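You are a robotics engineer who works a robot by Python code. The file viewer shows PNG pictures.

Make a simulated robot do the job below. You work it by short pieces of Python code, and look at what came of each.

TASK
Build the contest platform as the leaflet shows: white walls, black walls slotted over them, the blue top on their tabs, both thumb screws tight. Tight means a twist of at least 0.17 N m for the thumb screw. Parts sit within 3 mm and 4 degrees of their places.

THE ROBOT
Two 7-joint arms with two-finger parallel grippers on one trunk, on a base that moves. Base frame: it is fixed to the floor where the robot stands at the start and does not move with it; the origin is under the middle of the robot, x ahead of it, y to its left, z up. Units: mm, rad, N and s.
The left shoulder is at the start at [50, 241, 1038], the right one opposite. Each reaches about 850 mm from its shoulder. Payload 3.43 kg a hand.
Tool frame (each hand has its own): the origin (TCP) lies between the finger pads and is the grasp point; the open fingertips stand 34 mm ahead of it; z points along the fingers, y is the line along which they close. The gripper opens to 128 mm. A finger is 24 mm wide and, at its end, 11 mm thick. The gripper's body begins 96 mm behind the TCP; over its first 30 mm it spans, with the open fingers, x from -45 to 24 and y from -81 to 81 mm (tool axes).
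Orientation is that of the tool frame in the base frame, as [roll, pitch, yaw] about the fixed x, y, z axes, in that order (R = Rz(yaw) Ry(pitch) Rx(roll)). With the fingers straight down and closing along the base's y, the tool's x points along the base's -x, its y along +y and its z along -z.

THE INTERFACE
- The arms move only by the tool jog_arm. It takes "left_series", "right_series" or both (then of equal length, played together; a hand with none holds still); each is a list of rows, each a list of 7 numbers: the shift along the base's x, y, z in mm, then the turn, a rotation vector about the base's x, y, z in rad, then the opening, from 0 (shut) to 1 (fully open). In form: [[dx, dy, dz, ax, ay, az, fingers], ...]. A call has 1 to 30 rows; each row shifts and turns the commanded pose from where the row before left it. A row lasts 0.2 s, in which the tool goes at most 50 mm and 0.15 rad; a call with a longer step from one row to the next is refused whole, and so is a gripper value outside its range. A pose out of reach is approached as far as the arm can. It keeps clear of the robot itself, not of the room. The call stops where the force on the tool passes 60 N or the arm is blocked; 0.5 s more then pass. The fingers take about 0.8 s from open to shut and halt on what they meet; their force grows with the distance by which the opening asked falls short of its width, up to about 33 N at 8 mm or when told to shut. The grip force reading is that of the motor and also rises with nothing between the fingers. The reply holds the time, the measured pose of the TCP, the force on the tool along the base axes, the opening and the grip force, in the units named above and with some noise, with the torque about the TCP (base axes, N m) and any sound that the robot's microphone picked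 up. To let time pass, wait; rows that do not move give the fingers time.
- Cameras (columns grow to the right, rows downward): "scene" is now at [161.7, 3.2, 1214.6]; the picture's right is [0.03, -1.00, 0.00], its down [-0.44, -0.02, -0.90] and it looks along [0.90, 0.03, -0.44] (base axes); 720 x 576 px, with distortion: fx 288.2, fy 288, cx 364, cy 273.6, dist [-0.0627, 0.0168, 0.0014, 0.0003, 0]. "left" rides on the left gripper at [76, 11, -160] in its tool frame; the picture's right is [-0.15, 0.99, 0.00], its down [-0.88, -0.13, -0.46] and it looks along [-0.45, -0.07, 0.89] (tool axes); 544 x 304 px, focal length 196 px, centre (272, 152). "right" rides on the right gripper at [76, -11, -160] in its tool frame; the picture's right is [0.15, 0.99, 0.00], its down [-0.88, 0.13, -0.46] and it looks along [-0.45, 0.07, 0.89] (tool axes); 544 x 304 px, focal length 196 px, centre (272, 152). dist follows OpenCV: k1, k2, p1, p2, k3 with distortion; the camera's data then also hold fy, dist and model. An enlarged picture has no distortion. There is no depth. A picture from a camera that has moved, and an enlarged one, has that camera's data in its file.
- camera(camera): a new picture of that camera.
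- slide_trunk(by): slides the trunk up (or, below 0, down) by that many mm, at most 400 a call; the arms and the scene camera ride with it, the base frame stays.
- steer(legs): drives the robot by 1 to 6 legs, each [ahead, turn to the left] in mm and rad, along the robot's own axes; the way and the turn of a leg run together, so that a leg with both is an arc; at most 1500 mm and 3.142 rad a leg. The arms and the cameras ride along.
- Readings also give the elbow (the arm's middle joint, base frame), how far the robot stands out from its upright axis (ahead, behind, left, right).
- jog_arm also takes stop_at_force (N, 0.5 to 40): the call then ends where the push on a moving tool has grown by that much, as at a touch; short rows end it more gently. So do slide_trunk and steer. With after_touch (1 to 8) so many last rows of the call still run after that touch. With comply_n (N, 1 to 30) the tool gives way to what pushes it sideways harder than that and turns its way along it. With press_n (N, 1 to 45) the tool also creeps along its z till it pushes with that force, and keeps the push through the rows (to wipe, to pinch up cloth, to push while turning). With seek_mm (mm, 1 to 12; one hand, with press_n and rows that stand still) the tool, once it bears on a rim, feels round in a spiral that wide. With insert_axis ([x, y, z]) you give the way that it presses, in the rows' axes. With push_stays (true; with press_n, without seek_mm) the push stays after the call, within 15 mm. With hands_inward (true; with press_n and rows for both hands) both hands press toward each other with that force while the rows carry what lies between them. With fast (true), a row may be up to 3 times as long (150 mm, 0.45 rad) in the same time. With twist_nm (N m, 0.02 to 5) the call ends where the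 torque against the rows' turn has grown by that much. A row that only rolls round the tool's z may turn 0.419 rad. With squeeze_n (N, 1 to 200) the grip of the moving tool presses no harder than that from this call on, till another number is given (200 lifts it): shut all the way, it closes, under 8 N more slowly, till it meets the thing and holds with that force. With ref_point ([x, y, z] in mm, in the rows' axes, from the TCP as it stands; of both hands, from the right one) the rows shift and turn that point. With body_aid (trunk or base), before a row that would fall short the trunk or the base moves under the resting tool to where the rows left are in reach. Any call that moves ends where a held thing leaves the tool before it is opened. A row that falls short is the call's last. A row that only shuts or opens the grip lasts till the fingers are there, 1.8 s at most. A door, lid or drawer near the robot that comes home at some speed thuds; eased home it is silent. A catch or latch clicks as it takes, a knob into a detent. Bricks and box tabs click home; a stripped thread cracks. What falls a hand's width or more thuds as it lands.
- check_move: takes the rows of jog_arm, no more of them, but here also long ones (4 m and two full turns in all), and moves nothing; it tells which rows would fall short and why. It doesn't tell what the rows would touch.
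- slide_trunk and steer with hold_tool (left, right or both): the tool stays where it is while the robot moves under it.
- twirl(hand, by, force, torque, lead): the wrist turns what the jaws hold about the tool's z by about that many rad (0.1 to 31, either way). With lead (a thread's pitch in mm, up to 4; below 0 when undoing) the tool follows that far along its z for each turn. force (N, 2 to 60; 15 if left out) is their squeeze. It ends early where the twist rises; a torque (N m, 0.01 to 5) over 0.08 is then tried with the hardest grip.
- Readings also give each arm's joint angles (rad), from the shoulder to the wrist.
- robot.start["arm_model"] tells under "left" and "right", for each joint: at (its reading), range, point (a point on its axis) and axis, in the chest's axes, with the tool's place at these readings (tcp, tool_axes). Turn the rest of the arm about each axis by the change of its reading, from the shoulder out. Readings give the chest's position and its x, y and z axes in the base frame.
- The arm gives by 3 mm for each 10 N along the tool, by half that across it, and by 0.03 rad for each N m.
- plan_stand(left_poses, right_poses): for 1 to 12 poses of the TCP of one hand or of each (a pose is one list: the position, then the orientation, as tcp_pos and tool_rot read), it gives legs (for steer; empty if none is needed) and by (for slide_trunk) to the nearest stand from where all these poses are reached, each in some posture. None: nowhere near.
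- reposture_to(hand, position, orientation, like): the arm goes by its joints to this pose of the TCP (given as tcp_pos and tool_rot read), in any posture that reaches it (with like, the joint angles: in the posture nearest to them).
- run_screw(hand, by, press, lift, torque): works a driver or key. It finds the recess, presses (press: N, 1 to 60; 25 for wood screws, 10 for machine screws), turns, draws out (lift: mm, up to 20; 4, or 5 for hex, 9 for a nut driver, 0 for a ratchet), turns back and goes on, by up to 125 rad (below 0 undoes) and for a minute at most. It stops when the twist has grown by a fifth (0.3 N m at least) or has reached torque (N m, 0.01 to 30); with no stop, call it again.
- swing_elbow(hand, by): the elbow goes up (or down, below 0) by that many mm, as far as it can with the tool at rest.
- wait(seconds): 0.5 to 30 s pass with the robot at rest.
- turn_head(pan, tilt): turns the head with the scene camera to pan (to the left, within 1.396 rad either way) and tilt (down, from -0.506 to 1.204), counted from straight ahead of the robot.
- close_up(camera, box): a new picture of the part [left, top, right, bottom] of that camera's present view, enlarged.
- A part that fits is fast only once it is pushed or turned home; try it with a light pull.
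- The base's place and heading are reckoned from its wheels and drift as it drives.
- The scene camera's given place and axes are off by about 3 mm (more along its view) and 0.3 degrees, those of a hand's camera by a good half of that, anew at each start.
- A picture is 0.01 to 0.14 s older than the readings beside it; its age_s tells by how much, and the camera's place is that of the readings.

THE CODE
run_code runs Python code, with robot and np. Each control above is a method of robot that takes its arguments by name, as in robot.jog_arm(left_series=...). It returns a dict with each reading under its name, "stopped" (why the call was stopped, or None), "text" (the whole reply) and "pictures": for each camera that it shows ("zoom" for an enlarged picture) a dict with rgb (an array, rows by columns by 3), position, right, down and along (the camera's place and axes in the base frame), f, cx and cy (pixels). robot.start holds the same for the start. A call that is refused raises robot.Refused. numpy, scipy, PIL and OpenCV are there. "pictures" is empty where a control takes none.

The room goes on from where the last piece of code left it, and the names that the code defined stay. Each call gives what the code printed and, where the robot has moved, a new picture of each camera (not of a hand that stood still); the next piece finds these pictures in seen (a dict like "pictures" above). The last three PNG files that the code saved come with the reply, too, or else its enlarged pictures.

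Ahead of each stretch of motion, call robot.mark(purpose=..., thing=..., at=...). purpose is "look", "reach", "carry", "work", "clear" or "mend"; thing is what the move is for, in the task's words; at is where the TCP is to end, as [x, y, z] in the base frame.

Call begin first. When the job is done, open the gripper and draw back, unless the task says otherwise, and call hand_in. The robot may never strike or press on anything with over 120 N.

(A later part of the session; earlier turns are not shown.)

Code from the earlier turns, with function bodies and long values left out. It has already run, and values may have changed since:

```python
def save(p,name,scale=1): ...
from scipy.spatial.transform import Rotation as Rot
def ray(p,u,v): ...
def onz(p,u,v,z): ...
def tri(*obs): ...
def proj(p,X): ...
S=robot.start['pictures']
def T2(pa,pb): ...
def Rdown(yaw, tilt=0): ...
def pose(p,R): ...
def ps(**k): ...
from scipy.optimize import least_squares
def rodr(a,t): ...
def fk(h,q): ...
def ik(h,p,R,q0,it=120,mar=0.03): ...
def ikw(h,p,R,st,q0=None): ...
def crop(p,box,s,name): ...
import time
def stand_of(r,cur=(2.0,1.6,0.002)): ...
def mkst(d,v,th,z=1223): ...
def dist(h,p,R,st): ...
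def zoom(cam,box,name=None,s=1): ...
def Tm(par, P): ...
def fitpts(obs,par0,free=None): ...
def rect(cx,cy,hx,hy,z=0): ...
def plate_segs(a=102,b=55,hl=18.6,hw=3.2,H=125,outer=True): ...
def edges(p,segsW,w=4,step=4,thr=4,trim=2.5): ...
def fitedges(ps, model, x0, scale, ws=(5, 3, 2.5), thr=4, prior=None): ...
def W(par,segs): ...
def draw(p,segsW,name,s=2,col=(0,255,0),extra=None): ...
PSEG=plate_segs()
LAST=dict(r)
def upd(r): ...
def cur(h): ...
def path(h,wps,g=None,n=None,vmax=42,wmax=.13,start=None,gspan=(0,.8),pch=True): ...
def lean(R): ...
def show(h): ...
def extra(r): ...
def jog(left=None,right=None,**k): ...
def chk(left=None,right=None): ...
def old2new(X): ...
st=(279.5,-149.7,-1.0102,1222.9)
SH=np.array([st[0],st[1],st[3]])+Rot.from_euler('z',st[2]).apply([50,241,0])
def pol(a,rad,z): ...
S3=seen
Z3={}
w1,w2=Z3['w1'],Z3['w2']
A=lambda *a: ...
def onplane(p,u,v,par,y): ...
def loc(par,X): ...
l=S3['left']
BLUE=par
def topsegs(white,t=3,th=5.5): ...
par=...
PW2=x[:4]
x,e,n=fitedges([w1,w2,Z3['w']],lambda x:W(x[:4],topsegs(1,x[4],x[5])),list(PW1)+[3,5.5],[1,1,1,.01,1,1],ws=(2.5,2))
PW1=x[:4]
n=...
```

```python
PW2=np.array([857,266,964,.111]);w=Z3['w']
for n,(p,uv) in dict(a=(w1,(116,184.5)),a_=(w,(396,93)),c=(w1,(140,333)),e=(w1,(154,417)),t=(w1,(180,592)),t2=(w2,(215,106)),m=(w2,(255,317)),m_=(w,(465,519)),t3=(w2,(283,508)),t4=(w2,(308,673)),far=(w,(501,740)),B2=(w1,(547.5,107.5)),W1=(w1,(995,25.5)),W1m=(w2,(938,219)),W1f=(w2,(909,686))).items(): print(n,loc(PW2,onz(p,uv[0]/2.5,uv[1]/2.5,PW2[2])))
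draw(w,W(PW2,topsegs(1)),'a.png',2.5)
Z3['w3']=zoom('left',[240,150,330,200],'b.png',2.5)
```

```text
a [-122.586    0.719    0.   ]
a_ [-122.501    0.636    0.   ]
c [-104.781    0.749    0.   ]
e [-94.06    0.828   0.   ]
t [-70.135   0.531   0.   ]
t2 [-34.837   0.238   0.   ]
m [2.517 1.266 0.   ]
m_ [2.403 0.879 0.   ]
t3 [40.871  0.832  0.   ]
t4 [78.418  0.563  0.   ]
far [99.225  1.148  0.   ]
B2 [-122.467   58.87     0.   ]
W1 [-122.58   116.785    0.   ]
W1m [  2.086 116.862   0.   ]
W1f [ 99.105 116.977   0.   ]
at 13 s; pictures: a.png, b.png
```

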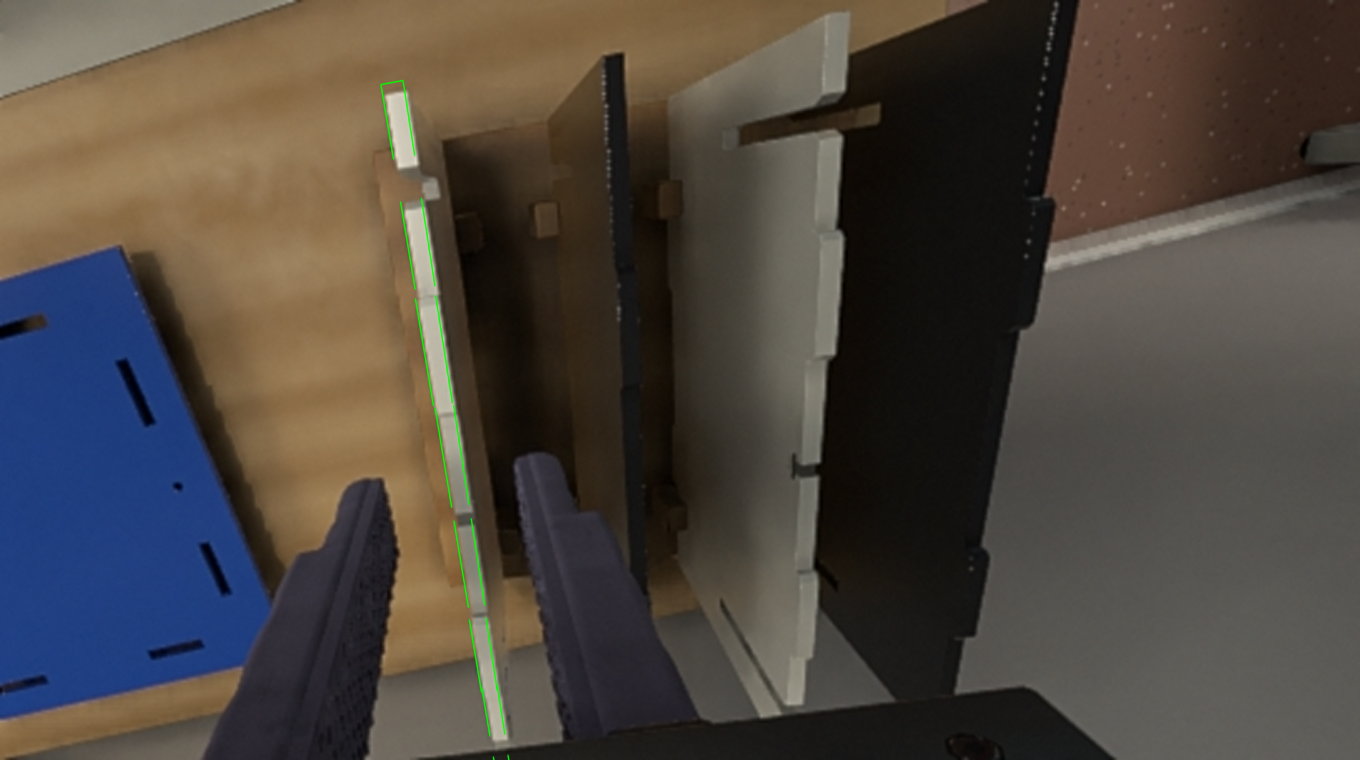

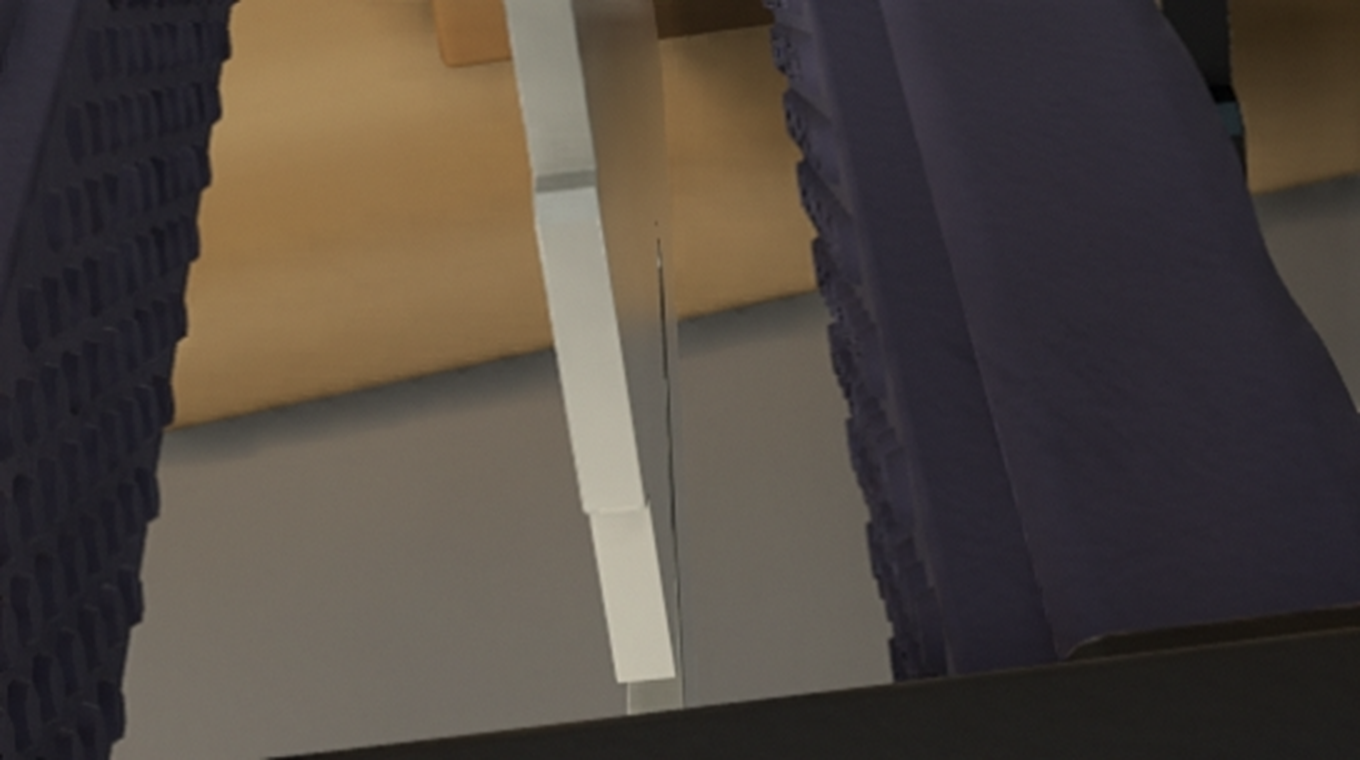

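```python
PW2=np.array([859.3,267.0,964,.112])
gp=Tm(PW2,[-19,0,-22]);print(gp)
rows=path('left',[(gp+[0,0,60],Rdown(.112)),(gp,Rdown(.112))],vmax=30,g=22/128)
if 'every row' in chk(left=rows):
    robot.mark(purpose='reach',thing='white wall',at=[float(v) for v in gp])
    jog(left=rows,stop_at_force=None) if False else jog(left=rows)
    if np.linalg.norm(cur('left')[0]-gp)<2.5:
        jog(left=[[0,0,0,0,0,0,0],[0,0,0,0,0,0,0]])
    print(LAST['left_joint angles'])
    G1=zoom('left',[170,0,390,200],'a.png',2.5)
```

```text
[840.419 264.876 942.   ]
every row is in reach
left [841.8 265.  941.7] yaw 0.1176 tilt [-0.001  0.001] F [0.8, -0.1, -0.4] T [-0.01, 0.01, 0.01] w 22.4 gf 0.0 elb [542.2, 242.6, 1183.4]
  | left joints allow a turn about the tool's z of: [2.967, -2.967]
left [840.2 267.3 942.3] yaw 0.1106 tilt [ 0.019 -0.001] F [0.3, 3.8, 0.3] T [0.52, 0.05, -0.05] w 6.1 gf 33.4 elb [541.2, 248.0, 1185.6]
  | left_mean force: [0.09, 2.23, 0.09]
  | right_mean force: [0.02, 0.04, 0.03]
  | left joints allow a turn about the tool's z of: [2.967, -2.967]
[1.721, 2.55, -1.667, 1.534, 1.429, -1.555, 0.115]
at 16 s; pictures: scene, left, a.png
```

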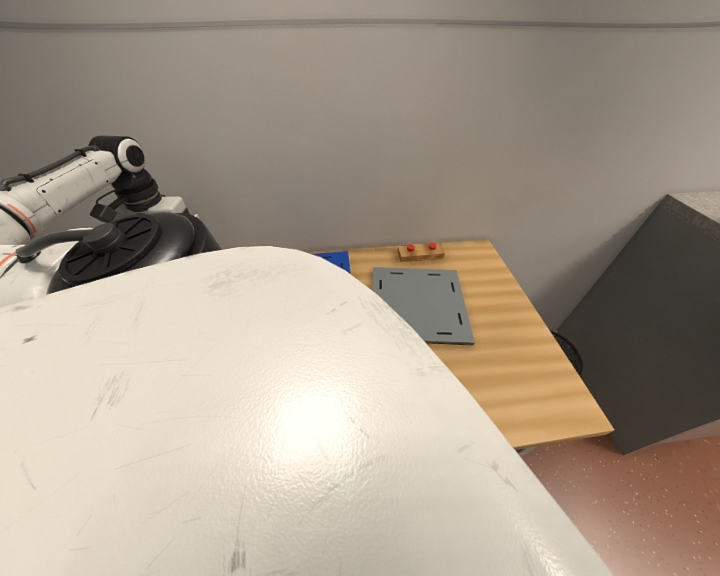

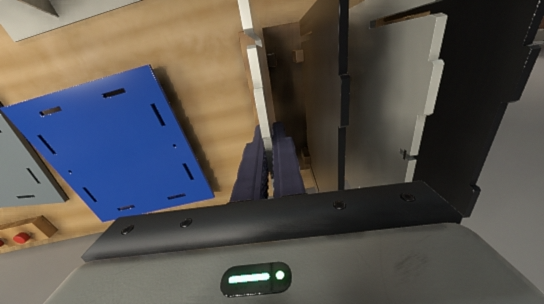

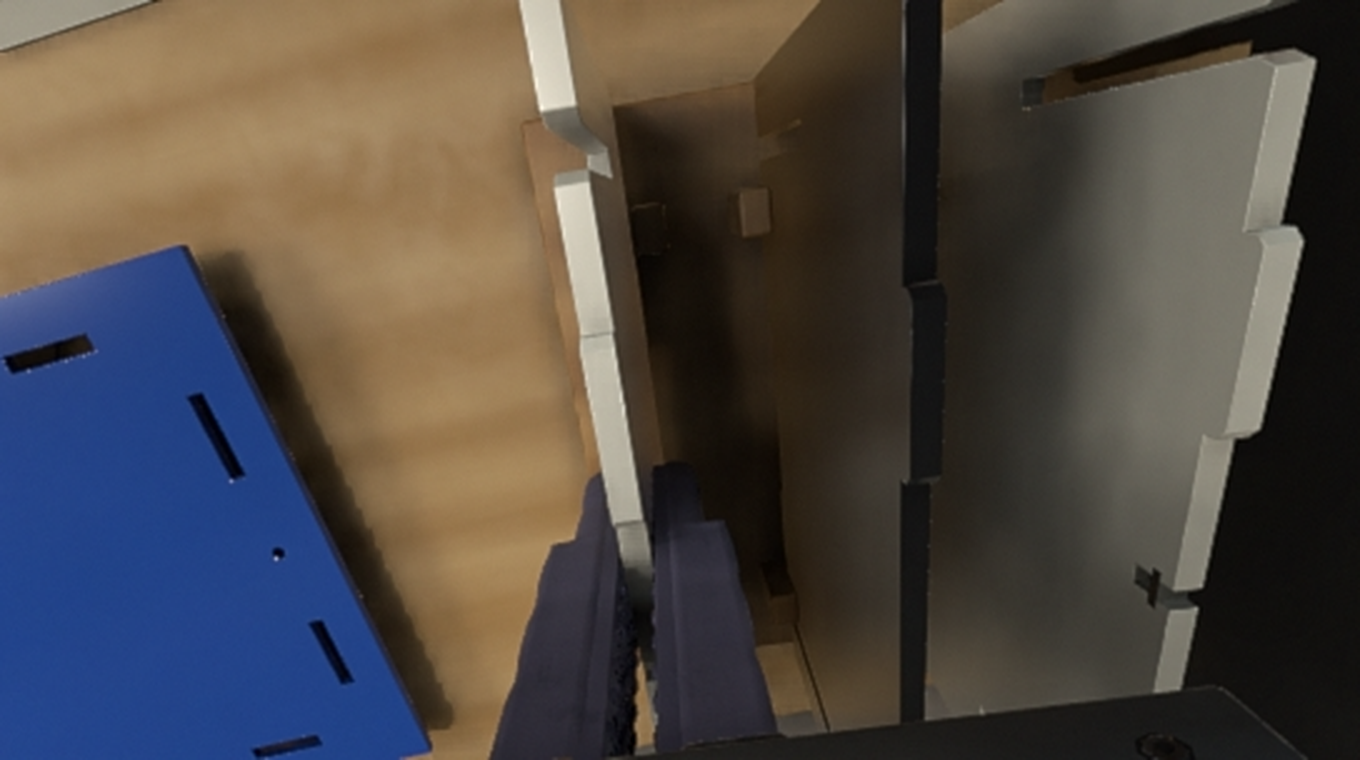

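```python
BASE=np.array([912.0,-305.0,773,.045])
p0=cur('left')[0]
tgt=Tm(BASE,[-19,-102,168+26]);print(tgt)
st0=(gp.copy(),Rdown(.112))
rows=[[0,3,8,0,0,0,0],[0,1,22,0,0,0,0],[0,0,28,0,0,0,0]]
rows+=path('left',[([852,225,1030],Rdown(.112)),([912,-80,1035],Rdown(.09)),(tgt+[0,25,45],Rdown(.048)),(tgt,Rdown(.045))],start=(gp+[0,4,58],Rdown(.112)),vmax=40)
print(len(rows))
if 'every row' in chk(left=rows):
    robot.mark(purpose='carry',thing='white wall',at=[float(v) for v in tgt-[0,0,26]])
    jog(left=rows);print(LAST['left_joint angles'],LAST['chest position'])
```

```text
[ 897.608 -407.751  967.   ]
24
every row is in reach
left [ 870.2  149.2 1031.6] yaw 0.1176 tilt [ 0.004 -0.002] F [-1.0, -0.6, 0.0] T [0.01, -0.01, 0.0] w 0.0 gf 26.2 elb [585.0, 240.0, 1218.7]
STOPPED stopped in row 8 (left hand): the held thing left the tool; the commanded pose is now the measured one
  | left joints allow a turn about the tool's z of: [3.491, -2.443]
  | stopped in row 8 (left hand): the held thing left the tool; the commanded pose is now the measured one
[1.607, 2.393, -1.433, 1.758, 1.571, -1.737, 0.487] [279.0, -149.4, 1224.4]
at 18 s; pictures: scene, left
```

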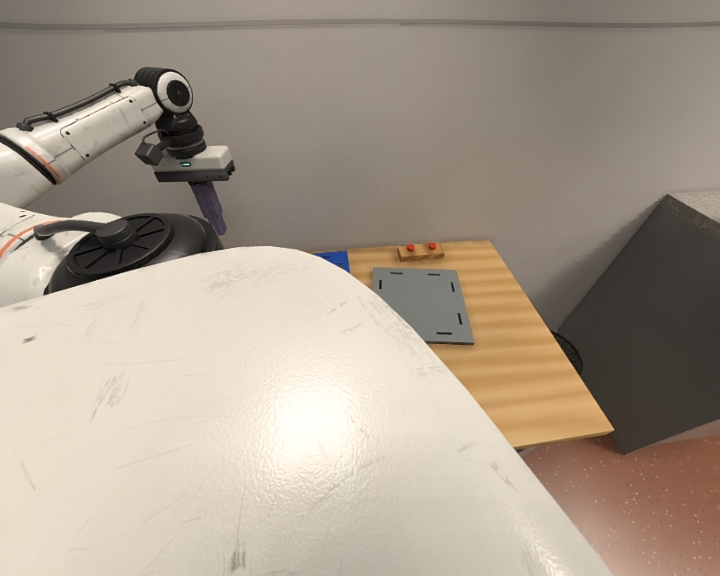

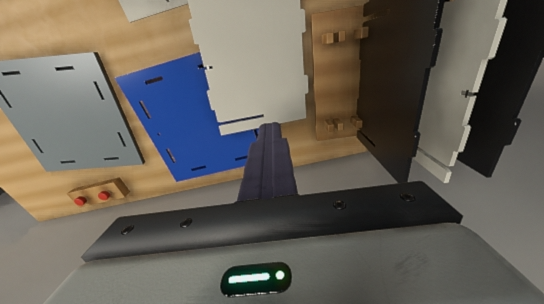

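```python
print(LAST['text'])
S4a=seen
time.sleep(1)
r=robot.camera(camera='left');L4=r['pictures']['left'];save(L4,'a.png',2.5);print(r['text'][:300])
zoom('left',[110,0,400,165],'b.png',2.5)
zoom('right',[400,0,544,130],'c.png',2)
```

```text
time_s: 17.5
left_tcp_pos: [870.2, 149.2, 1031.6]
left_tool_rot: [3.138, 0.002, -3.024]
left_contact_force: [-1.0, -0.6, 0.0]
left_ft_torque: [0.01, -0.01, 0.0]
left_gripper_width: 0.0
left_finger_force: 26.2
left_joint angles: [1.607, 2.393, -1.433, 1.758, 1.571, -1.737, 0.487]
left_elbow: [585.0, 240.0, 1218.7]
right_tcp_pos: [390.4, -576.6, 1263.7]
right_tool_rot: [3.141, 0.0, 2.131]
right_contact_force: [-0.2, 0.5, 0.2]
right_ft_torque: [0.05, 0.02, -0.03]
right_gripper_width: 128.1
right_finger_force: 0.0
right_joint angles: [2.077, 0.492, -1.375, 1.497, -1.115, 2.011, -1.988]
right_elbow: [121.3, -597.3, 1363.5]
left joints allow a turn about the tool's z of: [3.491, -2.443]
trunk travel left (down, up): [-395.0, 6.0]
robot x, y, heading: [281.6, -148.6, -1.007]
stands out: [466.0, 280.0, 709.0, 438.0]
chest position: [279.0, -149.4, 1224.4]
chest axes: [[0.5318, -0.8469, -0.0006], [0.8469, 0.5318, 0.0001], [0.0002, -0.0006, 1.0]]
head pan, tilt: [1.098, 0.778]
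stopped in row 8 (left hand): the held thing left the tool; the commanded pose is now the measured one
taken
at 18 s; pictures: a.png, b.png, c.png
```

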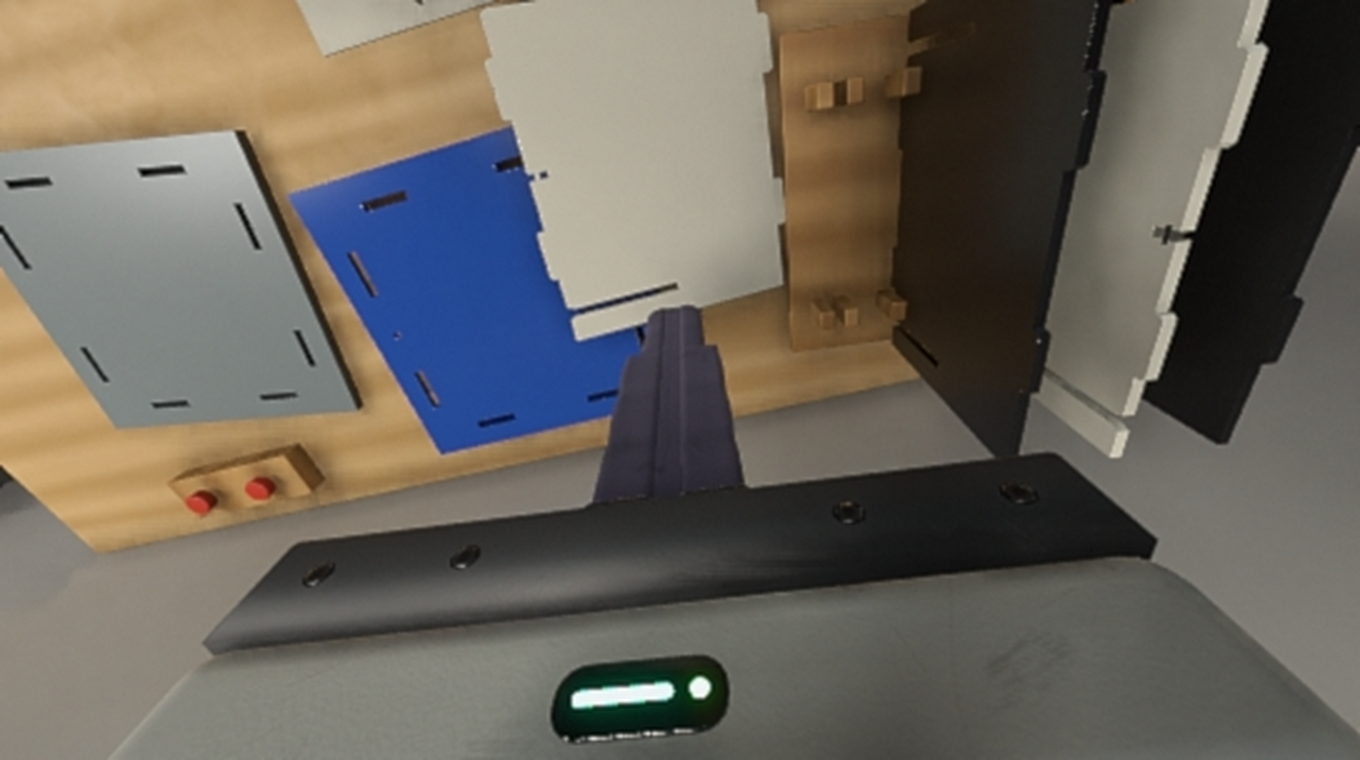

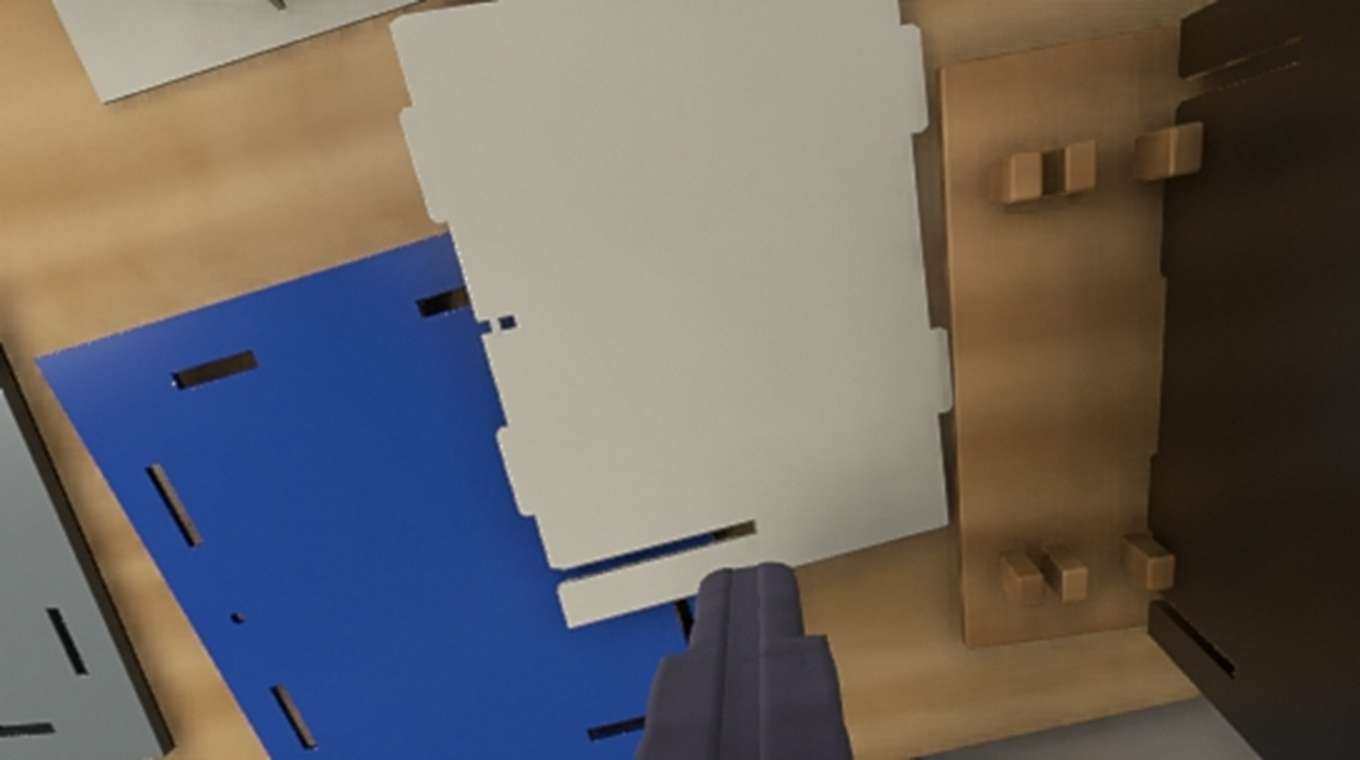

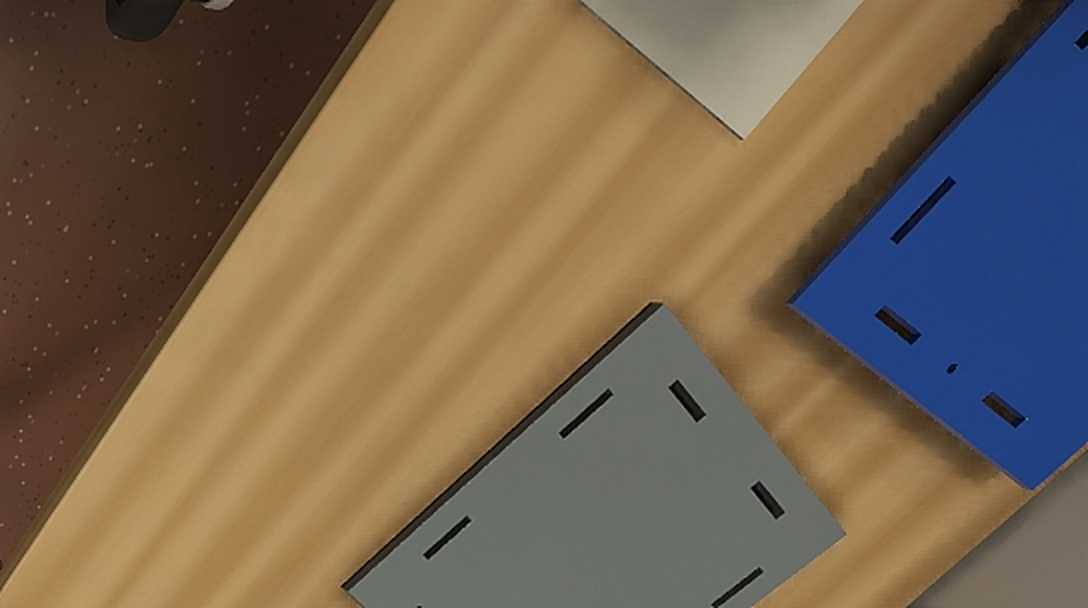

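```python
print(np.array(rows[:9]));print(gp+np.cumsum(np.array(rows[:9])[:,:3],0))
F4=zoom('left',[110,0,400,165])
# pegs: B2's near right peg top, W2's near left peg top
print('peg B2',tri((F4,1186/2.5,148/2.5),(w1,416/2.5,436/2.5),(G1,756/2.5,212/2.5)))
print('peg W2',tri((F4,1080/2.5,166/2.5),(w1,260/2.5,462/2.5)))
print('rack corner',tri((F4,941/2.5,68/2.5),(w1,72/2.5,303/2.5)))
def wallsegs(h=190,tb=7,tt=5.5,y=3,white=True):
    P=[(-125,-h),(-73,-h),None,(-73,-h),(-73,-h-tb+2),None,(-71,-h-tb),(-39,-h-tb),None,(-37,-h-tb+2),(-37,-h),(37,-h),(37,-h-tb+2),None,(39,-h-tb),(71,-h-tb),None,(73,-h-tb+2),(73,-h),(125,-h),(125,0),(107.3,0),None,(105.3,-4),(105.3,-h/2),(98.7,-h/2),(98.7,-4),None,(96.7,0),(73,0),None,(71,tt),(39,tt),None,(37,0),(3,0),None,(-3,0),(-37,0),None,(-39,tt),(-71,tt),None,(-73,0),(-96.7,0),None,(-98.7,-4),(-98.7,-h/2),(-105.3,-h/2),(-105.3,-4),None,(-107.3,0),(-125,0),(-125,-h)]
    return [((a[0],y,a[1]),(b[0],y,b[1])) for a,b in zip(P[:-1],P[1:]) if a and b]
def mdl(x):
    h=x[6];return Tm(x[:6],[(125,3,0),(125,3,-h),(0,3,0),(-73,3,0),(-37,3,0),(37,3,0),(73,3,0),(-73,3,-h),(-37,3,-h),(37,3,-h),(73,3,-h),(102,3,-h/2)])
uv=A((569,628),(949,523),(480,329),(412,107),(446,219),(508,427),(534,515),(901,25),(912,134),(929,328),(938,413),(755,526))
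s_=least_squares(lambda x:(proj(F4,mdl(x))-uv).ravel(),[870,50,830,.1,1.2,0,190],x_scale=[1,1,1,.01,.01,.01,1]);print(s_.x,np.abs(s_.fun).max())
x,e,n=fitedges([F4],lambda x:W(x[:6],wallsegs(*x[6:])),list(s_.x)+[7,5.5],[1,1,1,.01,.01,.01,1,1,1],ws=(2.5,2));print(x,e,n);FALL=x
draw(F4,W(x[:6],wallsegs(*x[6:])),'a.png',2.5,extra=W(BLUE,PSEG))
print(Tm(x[:6],[(-125,-3,0),(125,-3,0),(-125,-3,-x[6]),(125,-3,-x[6]),(-55,-3,-x[6]-x[7]),(55,-3,-x[6]-x[7])]))
```

```text
[[  0.      3.      8.      0.      0.      0.      0.   ]
 [  0.      1.     22.      0.      0.      0.      0.   ]
 [  0.      0.     28.      0.      0.      0.      0.   ]
 [  3.072 -11.103   9.862   0.      0.      0.      0.   ]
 [  6.258 -23.555  17.843   0.      0.      0.      0.   ]
 [  9.008 -36.475   3.433   0.      0.     -0.      0.   ]
 [  9.654 -36.652   1.199   0.      0.     -0.001   0.   ]
 [  9.725 -36.641   0.901   0.      0.     -0.002   0.   ]
 [  9.321 -36.751   0.668   0.      0.     -0.003   0.   ]]
[[ 840.419  267.876  950.   ]
 [ 840.419  268.876  972.   ]
 [ 840.419  268.876 1000.   ]
 [ 843.491  257.773 1009.862]
 [ 849.748  234.218 1027.705]
 [ 858.757  197.743 1031.138]
 [ 868.411  161.091 1032.337]
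 [ 878.136  124.45  1033.238]
 [ 887.457   87.699 1033.906]]
peg B2 (array([771.165, 310.71 , 805.715]), [0.39, 0.33, 0.38])
peg W2 (array([775.406, 272.722, 805.035]), [0.25, 0.25])
rack corner (array([738.259, 226.339, 765.806]), [0.02, 0.02])
[822.191  44.191 816.956   0.161   1.28   -0.02  185.859] 0.8718764714938914
[822.253  44.309 817.009   0.167   1.277  -0.03  185.987   7.803   5.647] 0.08124499517624029 173
[[698.882  24.784 811.305]
 [946.011  62.139 816.969]
 [673.473 201.024 757.594]
 [920.602 238.379 763.258]
 [741.603 218.877 756.927]
 [850.34  235.314 759.419]]
at 18 s; pictures: a.png
```

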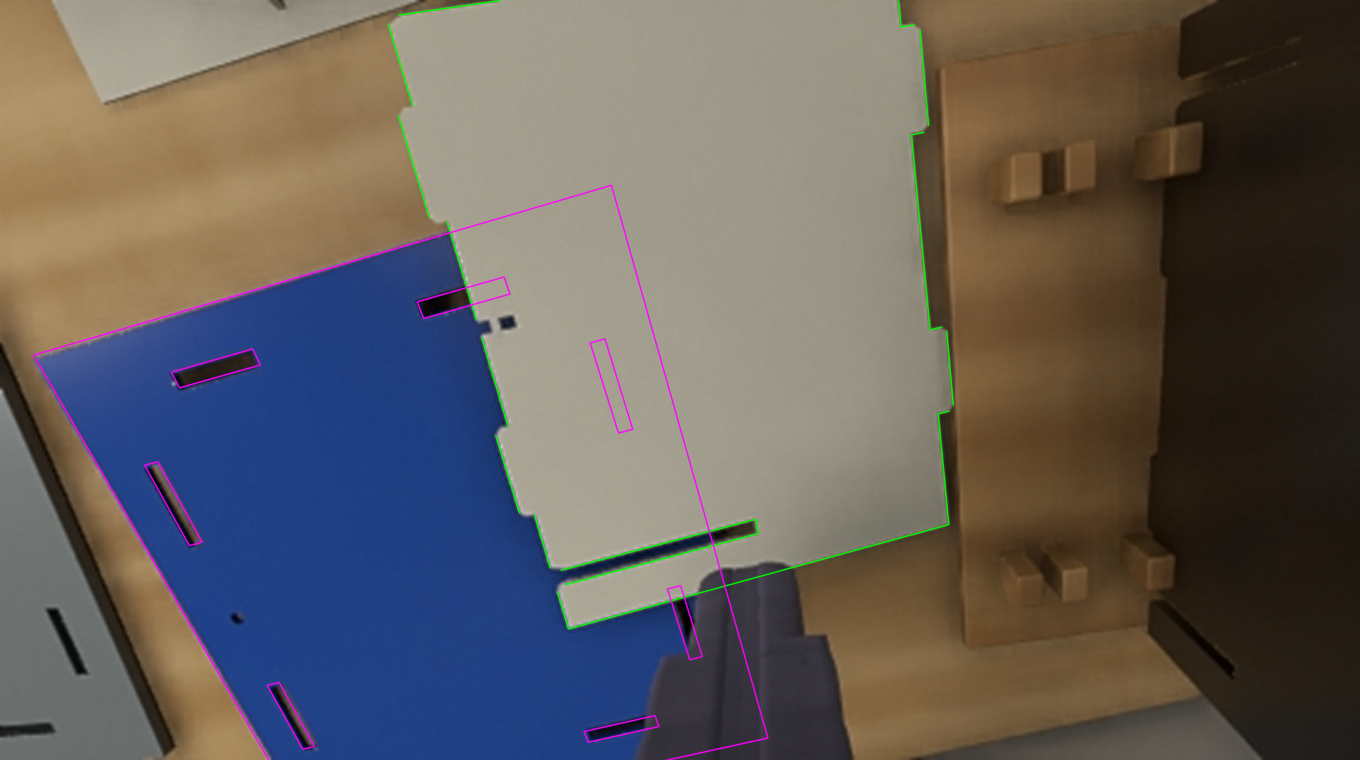

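```python
def onx(p,u,v,x):
    o,d=ray(p,u,v);return o+d*(x-o[0])/d[0]
s=S['scene'];T0=np.array([420.9,-132.7,1079.9])
for n,(uv,dx) in dict(railL=((924,364),-24),railR=((1262,376),-24),houseL=((916,308),-26),houseR=((1282,322),-26),houseLt=((920,240),-26),tipin=((880,631),-12),tipout=((860,628),-12),stepR=((1196,560),-13),stepRin=((1160,560),-13),baseRo=((1258,408),-14),baseRi=((1213,405),-14)).items(): print(n,onx(s,uv[0]/2,uv[1]/2,T0[0]+dx)-T0)
crop(s,(400,90,680,330),4,'a.png')
crop(S3['left'],(0,0,272,110),5,'b.png')
```

```text
railL [-24.     66.929 100.755]
railR [-24.    -69.926  99.488]
houseL [-26.     73.303 121.565]
houseR [-26.    -68.002 120.071]
houseLt [-26.     74.787 144.781]
tipin [-12.     66.639 -33.454]
tipout [-12.     77.053 -31.815]
stepR [-13.    -81.72   10.816]
stepRin [-13.    -63.912  10.475]
baseRo [-14.    -82.204  84.655]
baseRi [-14.    -62.151  85.414]
at 18 s; pictures: a.png, b.png
```

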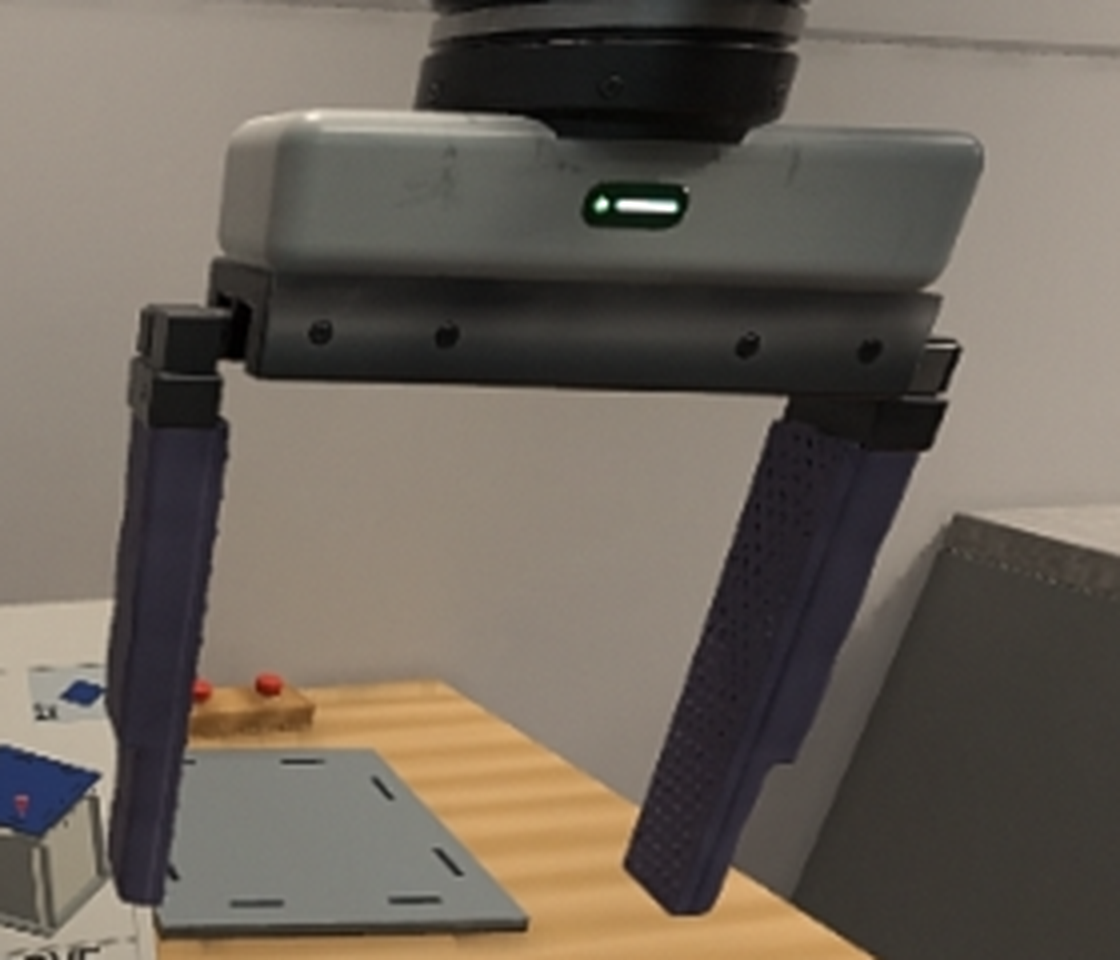

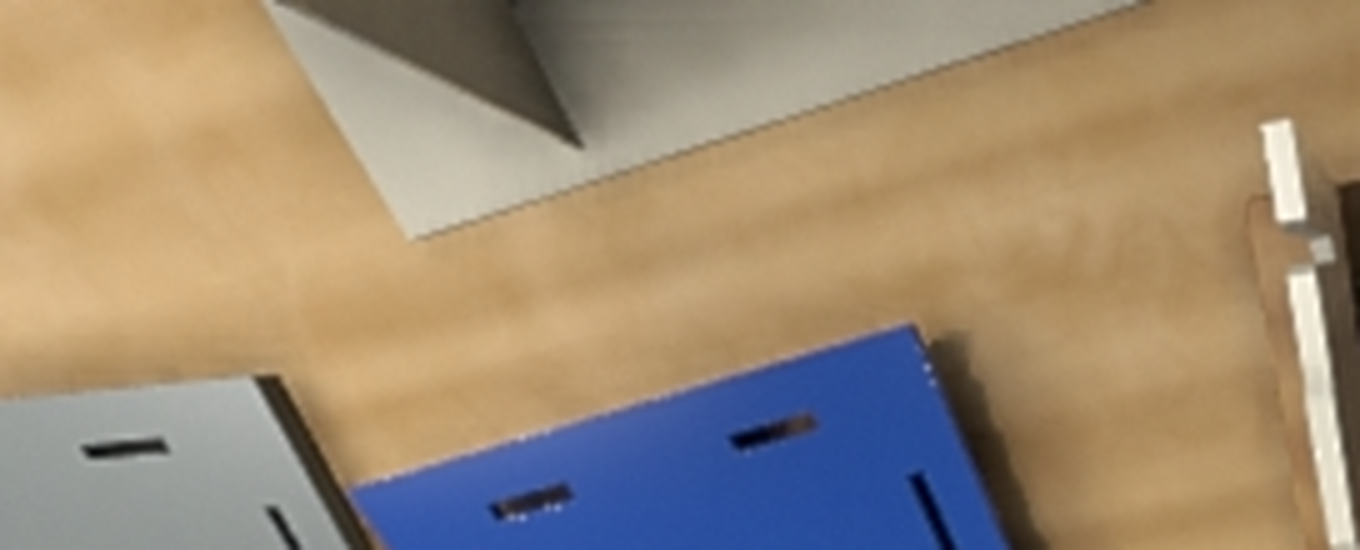

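```python
def Rw(yaw,phi,tilt=0): return Rot.from_euler('z',yaw)*Rot.from_euler('x',phi)*Rdown(0,tilt)
LF=[old2new(p) for p in ([597,305,1028],[691,-105,1028],[553,-139,762],[458,278,762])];print(LF)
gu,gv=np.meshgrid(np.linspace(0,1,30),np.linspace(0,1,20));gu=gu.ravel()[:,None];gv=gv.ravel()[:,None]
LFP=(LF[0]*(1-gu)+LF[1]*gu)*(1-gv)+(LF[3]*(1-gu)+LF[2]*gu)*gv
def segd(a,b,P=None):
    P=LFP if P is None else P;a=np.array(a,float);b=np.array(b,float)
    t=np.clip((P-a)@(b-a)/((b-a)@(b-a)),0,1);return round(float(np.linalg.norm(P-a-t[:,None]*(b-a),axis=1).min()))
def armclear(h='left'):
    p,R=cur(h);wr=p-R.apply([0,0,236]);el=LAST[h+'_elbow']
    sh=np.array(LAST['chest position'])+np.array(LAST['chest axes']).T@[50,241 if h=='left' else -241,0]
    print('leaflet clearance upper/fore/hand',segd(sh,el),segd(el,wr),segd(wr,p),'q',LAST[h+'_joint angles'])
F6=FALL[:6]
ins=Tm(F6,[-60,4,0]);pre=Tm(F6,[-60,6,56]);print(ins,pre)
for p,phi in ((pre+[20,10,90],.75),(pre,1.0),(ins,1.0)):
    R=Rw(.167,phi);wr=p-R.apply([0,0,236]);print('wrist',wr)
    sols=[]
    for q1 in (.9,1.2,1.5,1.8,2.1):
        q0=np.array([q1,1.6,-1.4,1.7,1.5,-1.3,1.]);q,e,el=ikw('left',p,R,st,q0)
        print(q,round(e,3),el,segd(SH,el),segd(el,wr),segd(wr,p))
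rows=path('left',[(pre+[20,10,90],Rw(.167,.75)),(pre,Rw(.167,1.0))],g=34/128,vmax=35);chk(left=rows)
```

```text
[array([ 606.07 ,  297.825, 1028.   ]), array([ 691.44 , -114.058, 1028.   ]), array([ 552.757, -145.153,  762.   ]), array([466.534, 273.75 , 762.   ])]
[762.683  36.473 819.478] [770.205 -16.028 837.564]
wrist [ 816.945 -164.656 1100.243]
[ 0.899  1.652 -1.369  2.072  1.433 -1.886  1.641] 0.0 [ 772.28   103.004 1229.683] 199 150 115
[ 1.057  1.651 -1.518  2.072  1.425 -1.899  1.639] 0.0 [ 771.38   104.512 1226.27 ] 197 150 115
[ 1.215  1.651 -1.668  2.072  1.417 -1.912  1.637] 0.0 [ 770.499  105.904 1222.869] 195 149 115
[ 1.38   1.654 -1.823  2.072  1.408 -1.926  1.635] 0.0 [ 769.51   107.371 1219.218] 193 149 115
[ 1.308  1.652 -1.756  2.072  1.412 -1.92   1.636] 0.0 [ 769.952  106.726 1220.823] 194 149 115
wrist [ 803.215 -211.852  965.076]
[ 0.778  1.284 -1.51   1.77   1.357 -1.926  1.761] 0.0 [ 797.718   26.973 1147.657] 148 110 141
[ 0.905  1.283 -1.662  1.77   1.388 -1.89   1.769] 0.0 [ 801.458   20.946 1155.399] 154 112 141
[ 1.03   1.277 -1.813  1.77   1.42  -1.853  1.775] 0.0 [ 804.941   14.422 1163.07 ] 159 114 141
[ 1.16   1.265 -1.972  1.77   1.454 -1.811  1.781] 0.0 [ 808.43     6.808 1171.46 ] 165 116 141
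[ 1.302  1.241 -2.149  1.77   1.496 -1.76   1.786] 0.0 [ 812.184   -3.278 1181.458] 171 118 141
wrist [ 795.694 -159.351  946.989]
[ 0.706  1.372 -1.577  1.81   1.307 -1.788  1.744] 0.0 [ 792.195   51.379 1161.442] 157 106 135
[ 0.841  1.37  -1.731  1.811  1.329 -1.761  1.751] 0.001 [ 795.281   46.261 1166.5  ] 161 106 135
[ 0.979  1.363 -1.889  1.81   1.353 -1.732  1.758] 0.0 [ 798.445   40.421 1171.713] 164 107 135
[ 1.131  1.349 -2.067  1.81   1.382 -1.697  1.765] 0.0 [ 802.06    32.999 1177.994] 169 108 135
[ 1.305  1.322 -2.276  1.81   1.421 -1.647  1.773] 0.0 [ 806.568   22.253 1186.408] 174 108 135
every row is in reach
at 18 s; pictures: scene
```

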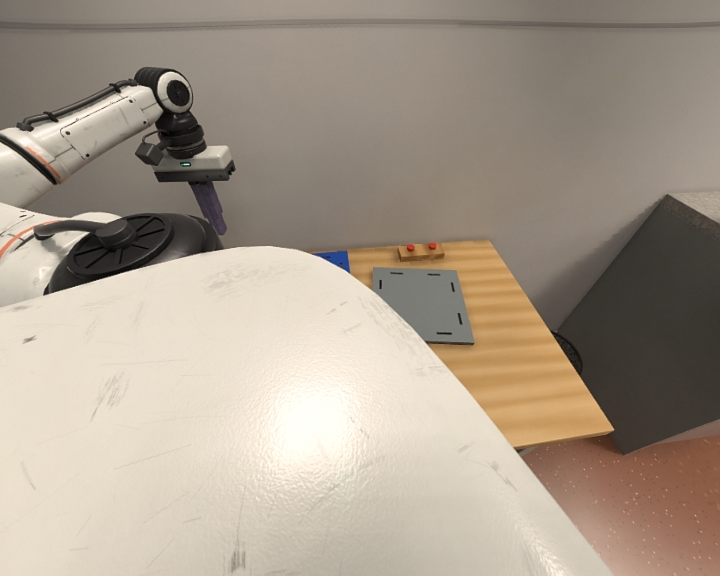

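```python
def intool(p,tcp,R):
    q=dict(p);Ri=R.inv();q['position']=Ri.apply(np.array(p['position'])-tcp)
    for k in('right','down','along'):q[k]=Ri.apply(np.array(p[k]))
    return q
sc=S3['scene']
print(tri((intool(sc,[836.1,266.3,1041.3],Rdown(.1086)),59,157),(intool(sc,[840.2,267.3,942.3],Rw(.1106,.019)),103,212),(intool(sc,[870.2,149.2,1031.6],Rdown(.1176)),149,153)))
rows=path('left',[(pre+[30,10,75],Rw(.167,.85))],g=34/128,vmax=35)
if 'every row' in chk(left=rows):
    robot.mark(purpose='mend',thing='fallen white wall',at=[float(v) for v in ins])
    jog(left=rows);armclear()
```

```text
(array([  73.099,   22.123, -175.9  ]), [1.57, 0.7, 1.43])
every row is in reach
left [801.8  -4.8 913.7] yaw 0.1578 tilt [0.839 0.142] F [-0.2, 0.1, 0.1] T [0.03, 0.0, 0.01] w 34.3 gf 0.1 elb [784.7, 82.0, 1212.3]
  | left joints allow a turn about the tool's z of: [4.538, -1.222]
leaflet clearance upper/fore/hand 190 149 130 q [1.23, 1.546, -1.758, 1.951, 1.405, -1.936, 1.63]
at 20 s; pictures: scene, left
```

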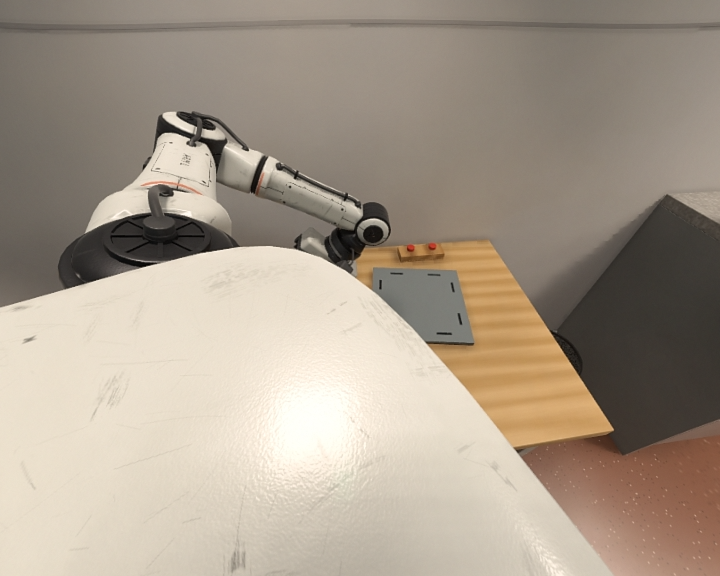

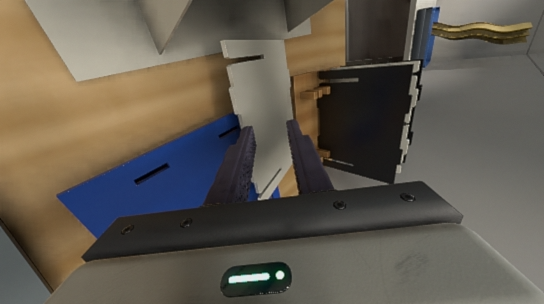

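```python
S5=seen;F5=zoom('left',[130,25,400,205]);F5b=zoom('left',[40,90,280,235]);F5c=zoom('left',[20,0,360,190],'c.png',2.5)
x,e,n=fitedges([F4,F5],lambda x:W(x[:6],wallsegs(186,8,5.6)),FALL[:6],[1,1,1,.01,.01,.01],ws=(5,3,2));print(x,e,n);F6=x
bl,e,n=fitedges([F5b,F4],lambda x:W(x,PSEG),BLUE,[1,1,1,.01],ws=(5,3,2));print(bl,e,n)
draw(F5,W(F6,wallsegs(186,8,5.6)),'a.png',2.5,extra=W(bl,PSEG))
draw(F5b,W(F6,wallsegs(186,8,5.6)),'b.png',2.5,extra=W(bl,PSEG))
U2=np.array([np.cos(.203),np.sin(.203),0]);V2=np.array([-np.sin(.203),np.cos(.203),0])
g0=onz(S5['left'],160,54,761);print(g0@U2,g0@V2)
o,d=ray(S5['left'],192,0);X=o+d*((g0-o)@V2)/(d@V2);print(X@U2,X[2])
print(Tm(F6,[(-55,-3,-194),(55,-3,-194),(0,0,0)]))
```

```text
[823.382  43.145 812.7     0.157   1.309  -0.014] 0.31826637488514375 303
[923.395   3.9   797.946   0.224] 0.1719634044189513 334
691.373756405328 -166.48450652173003
663.898237300294 859.8810185738316
[[741.89  219.653 759.091]
 [850.669 235.951 760.248]
 [823.382  43.145 812.7  ]]
at 20 s; pictures: c.png, a.png, b.png
```

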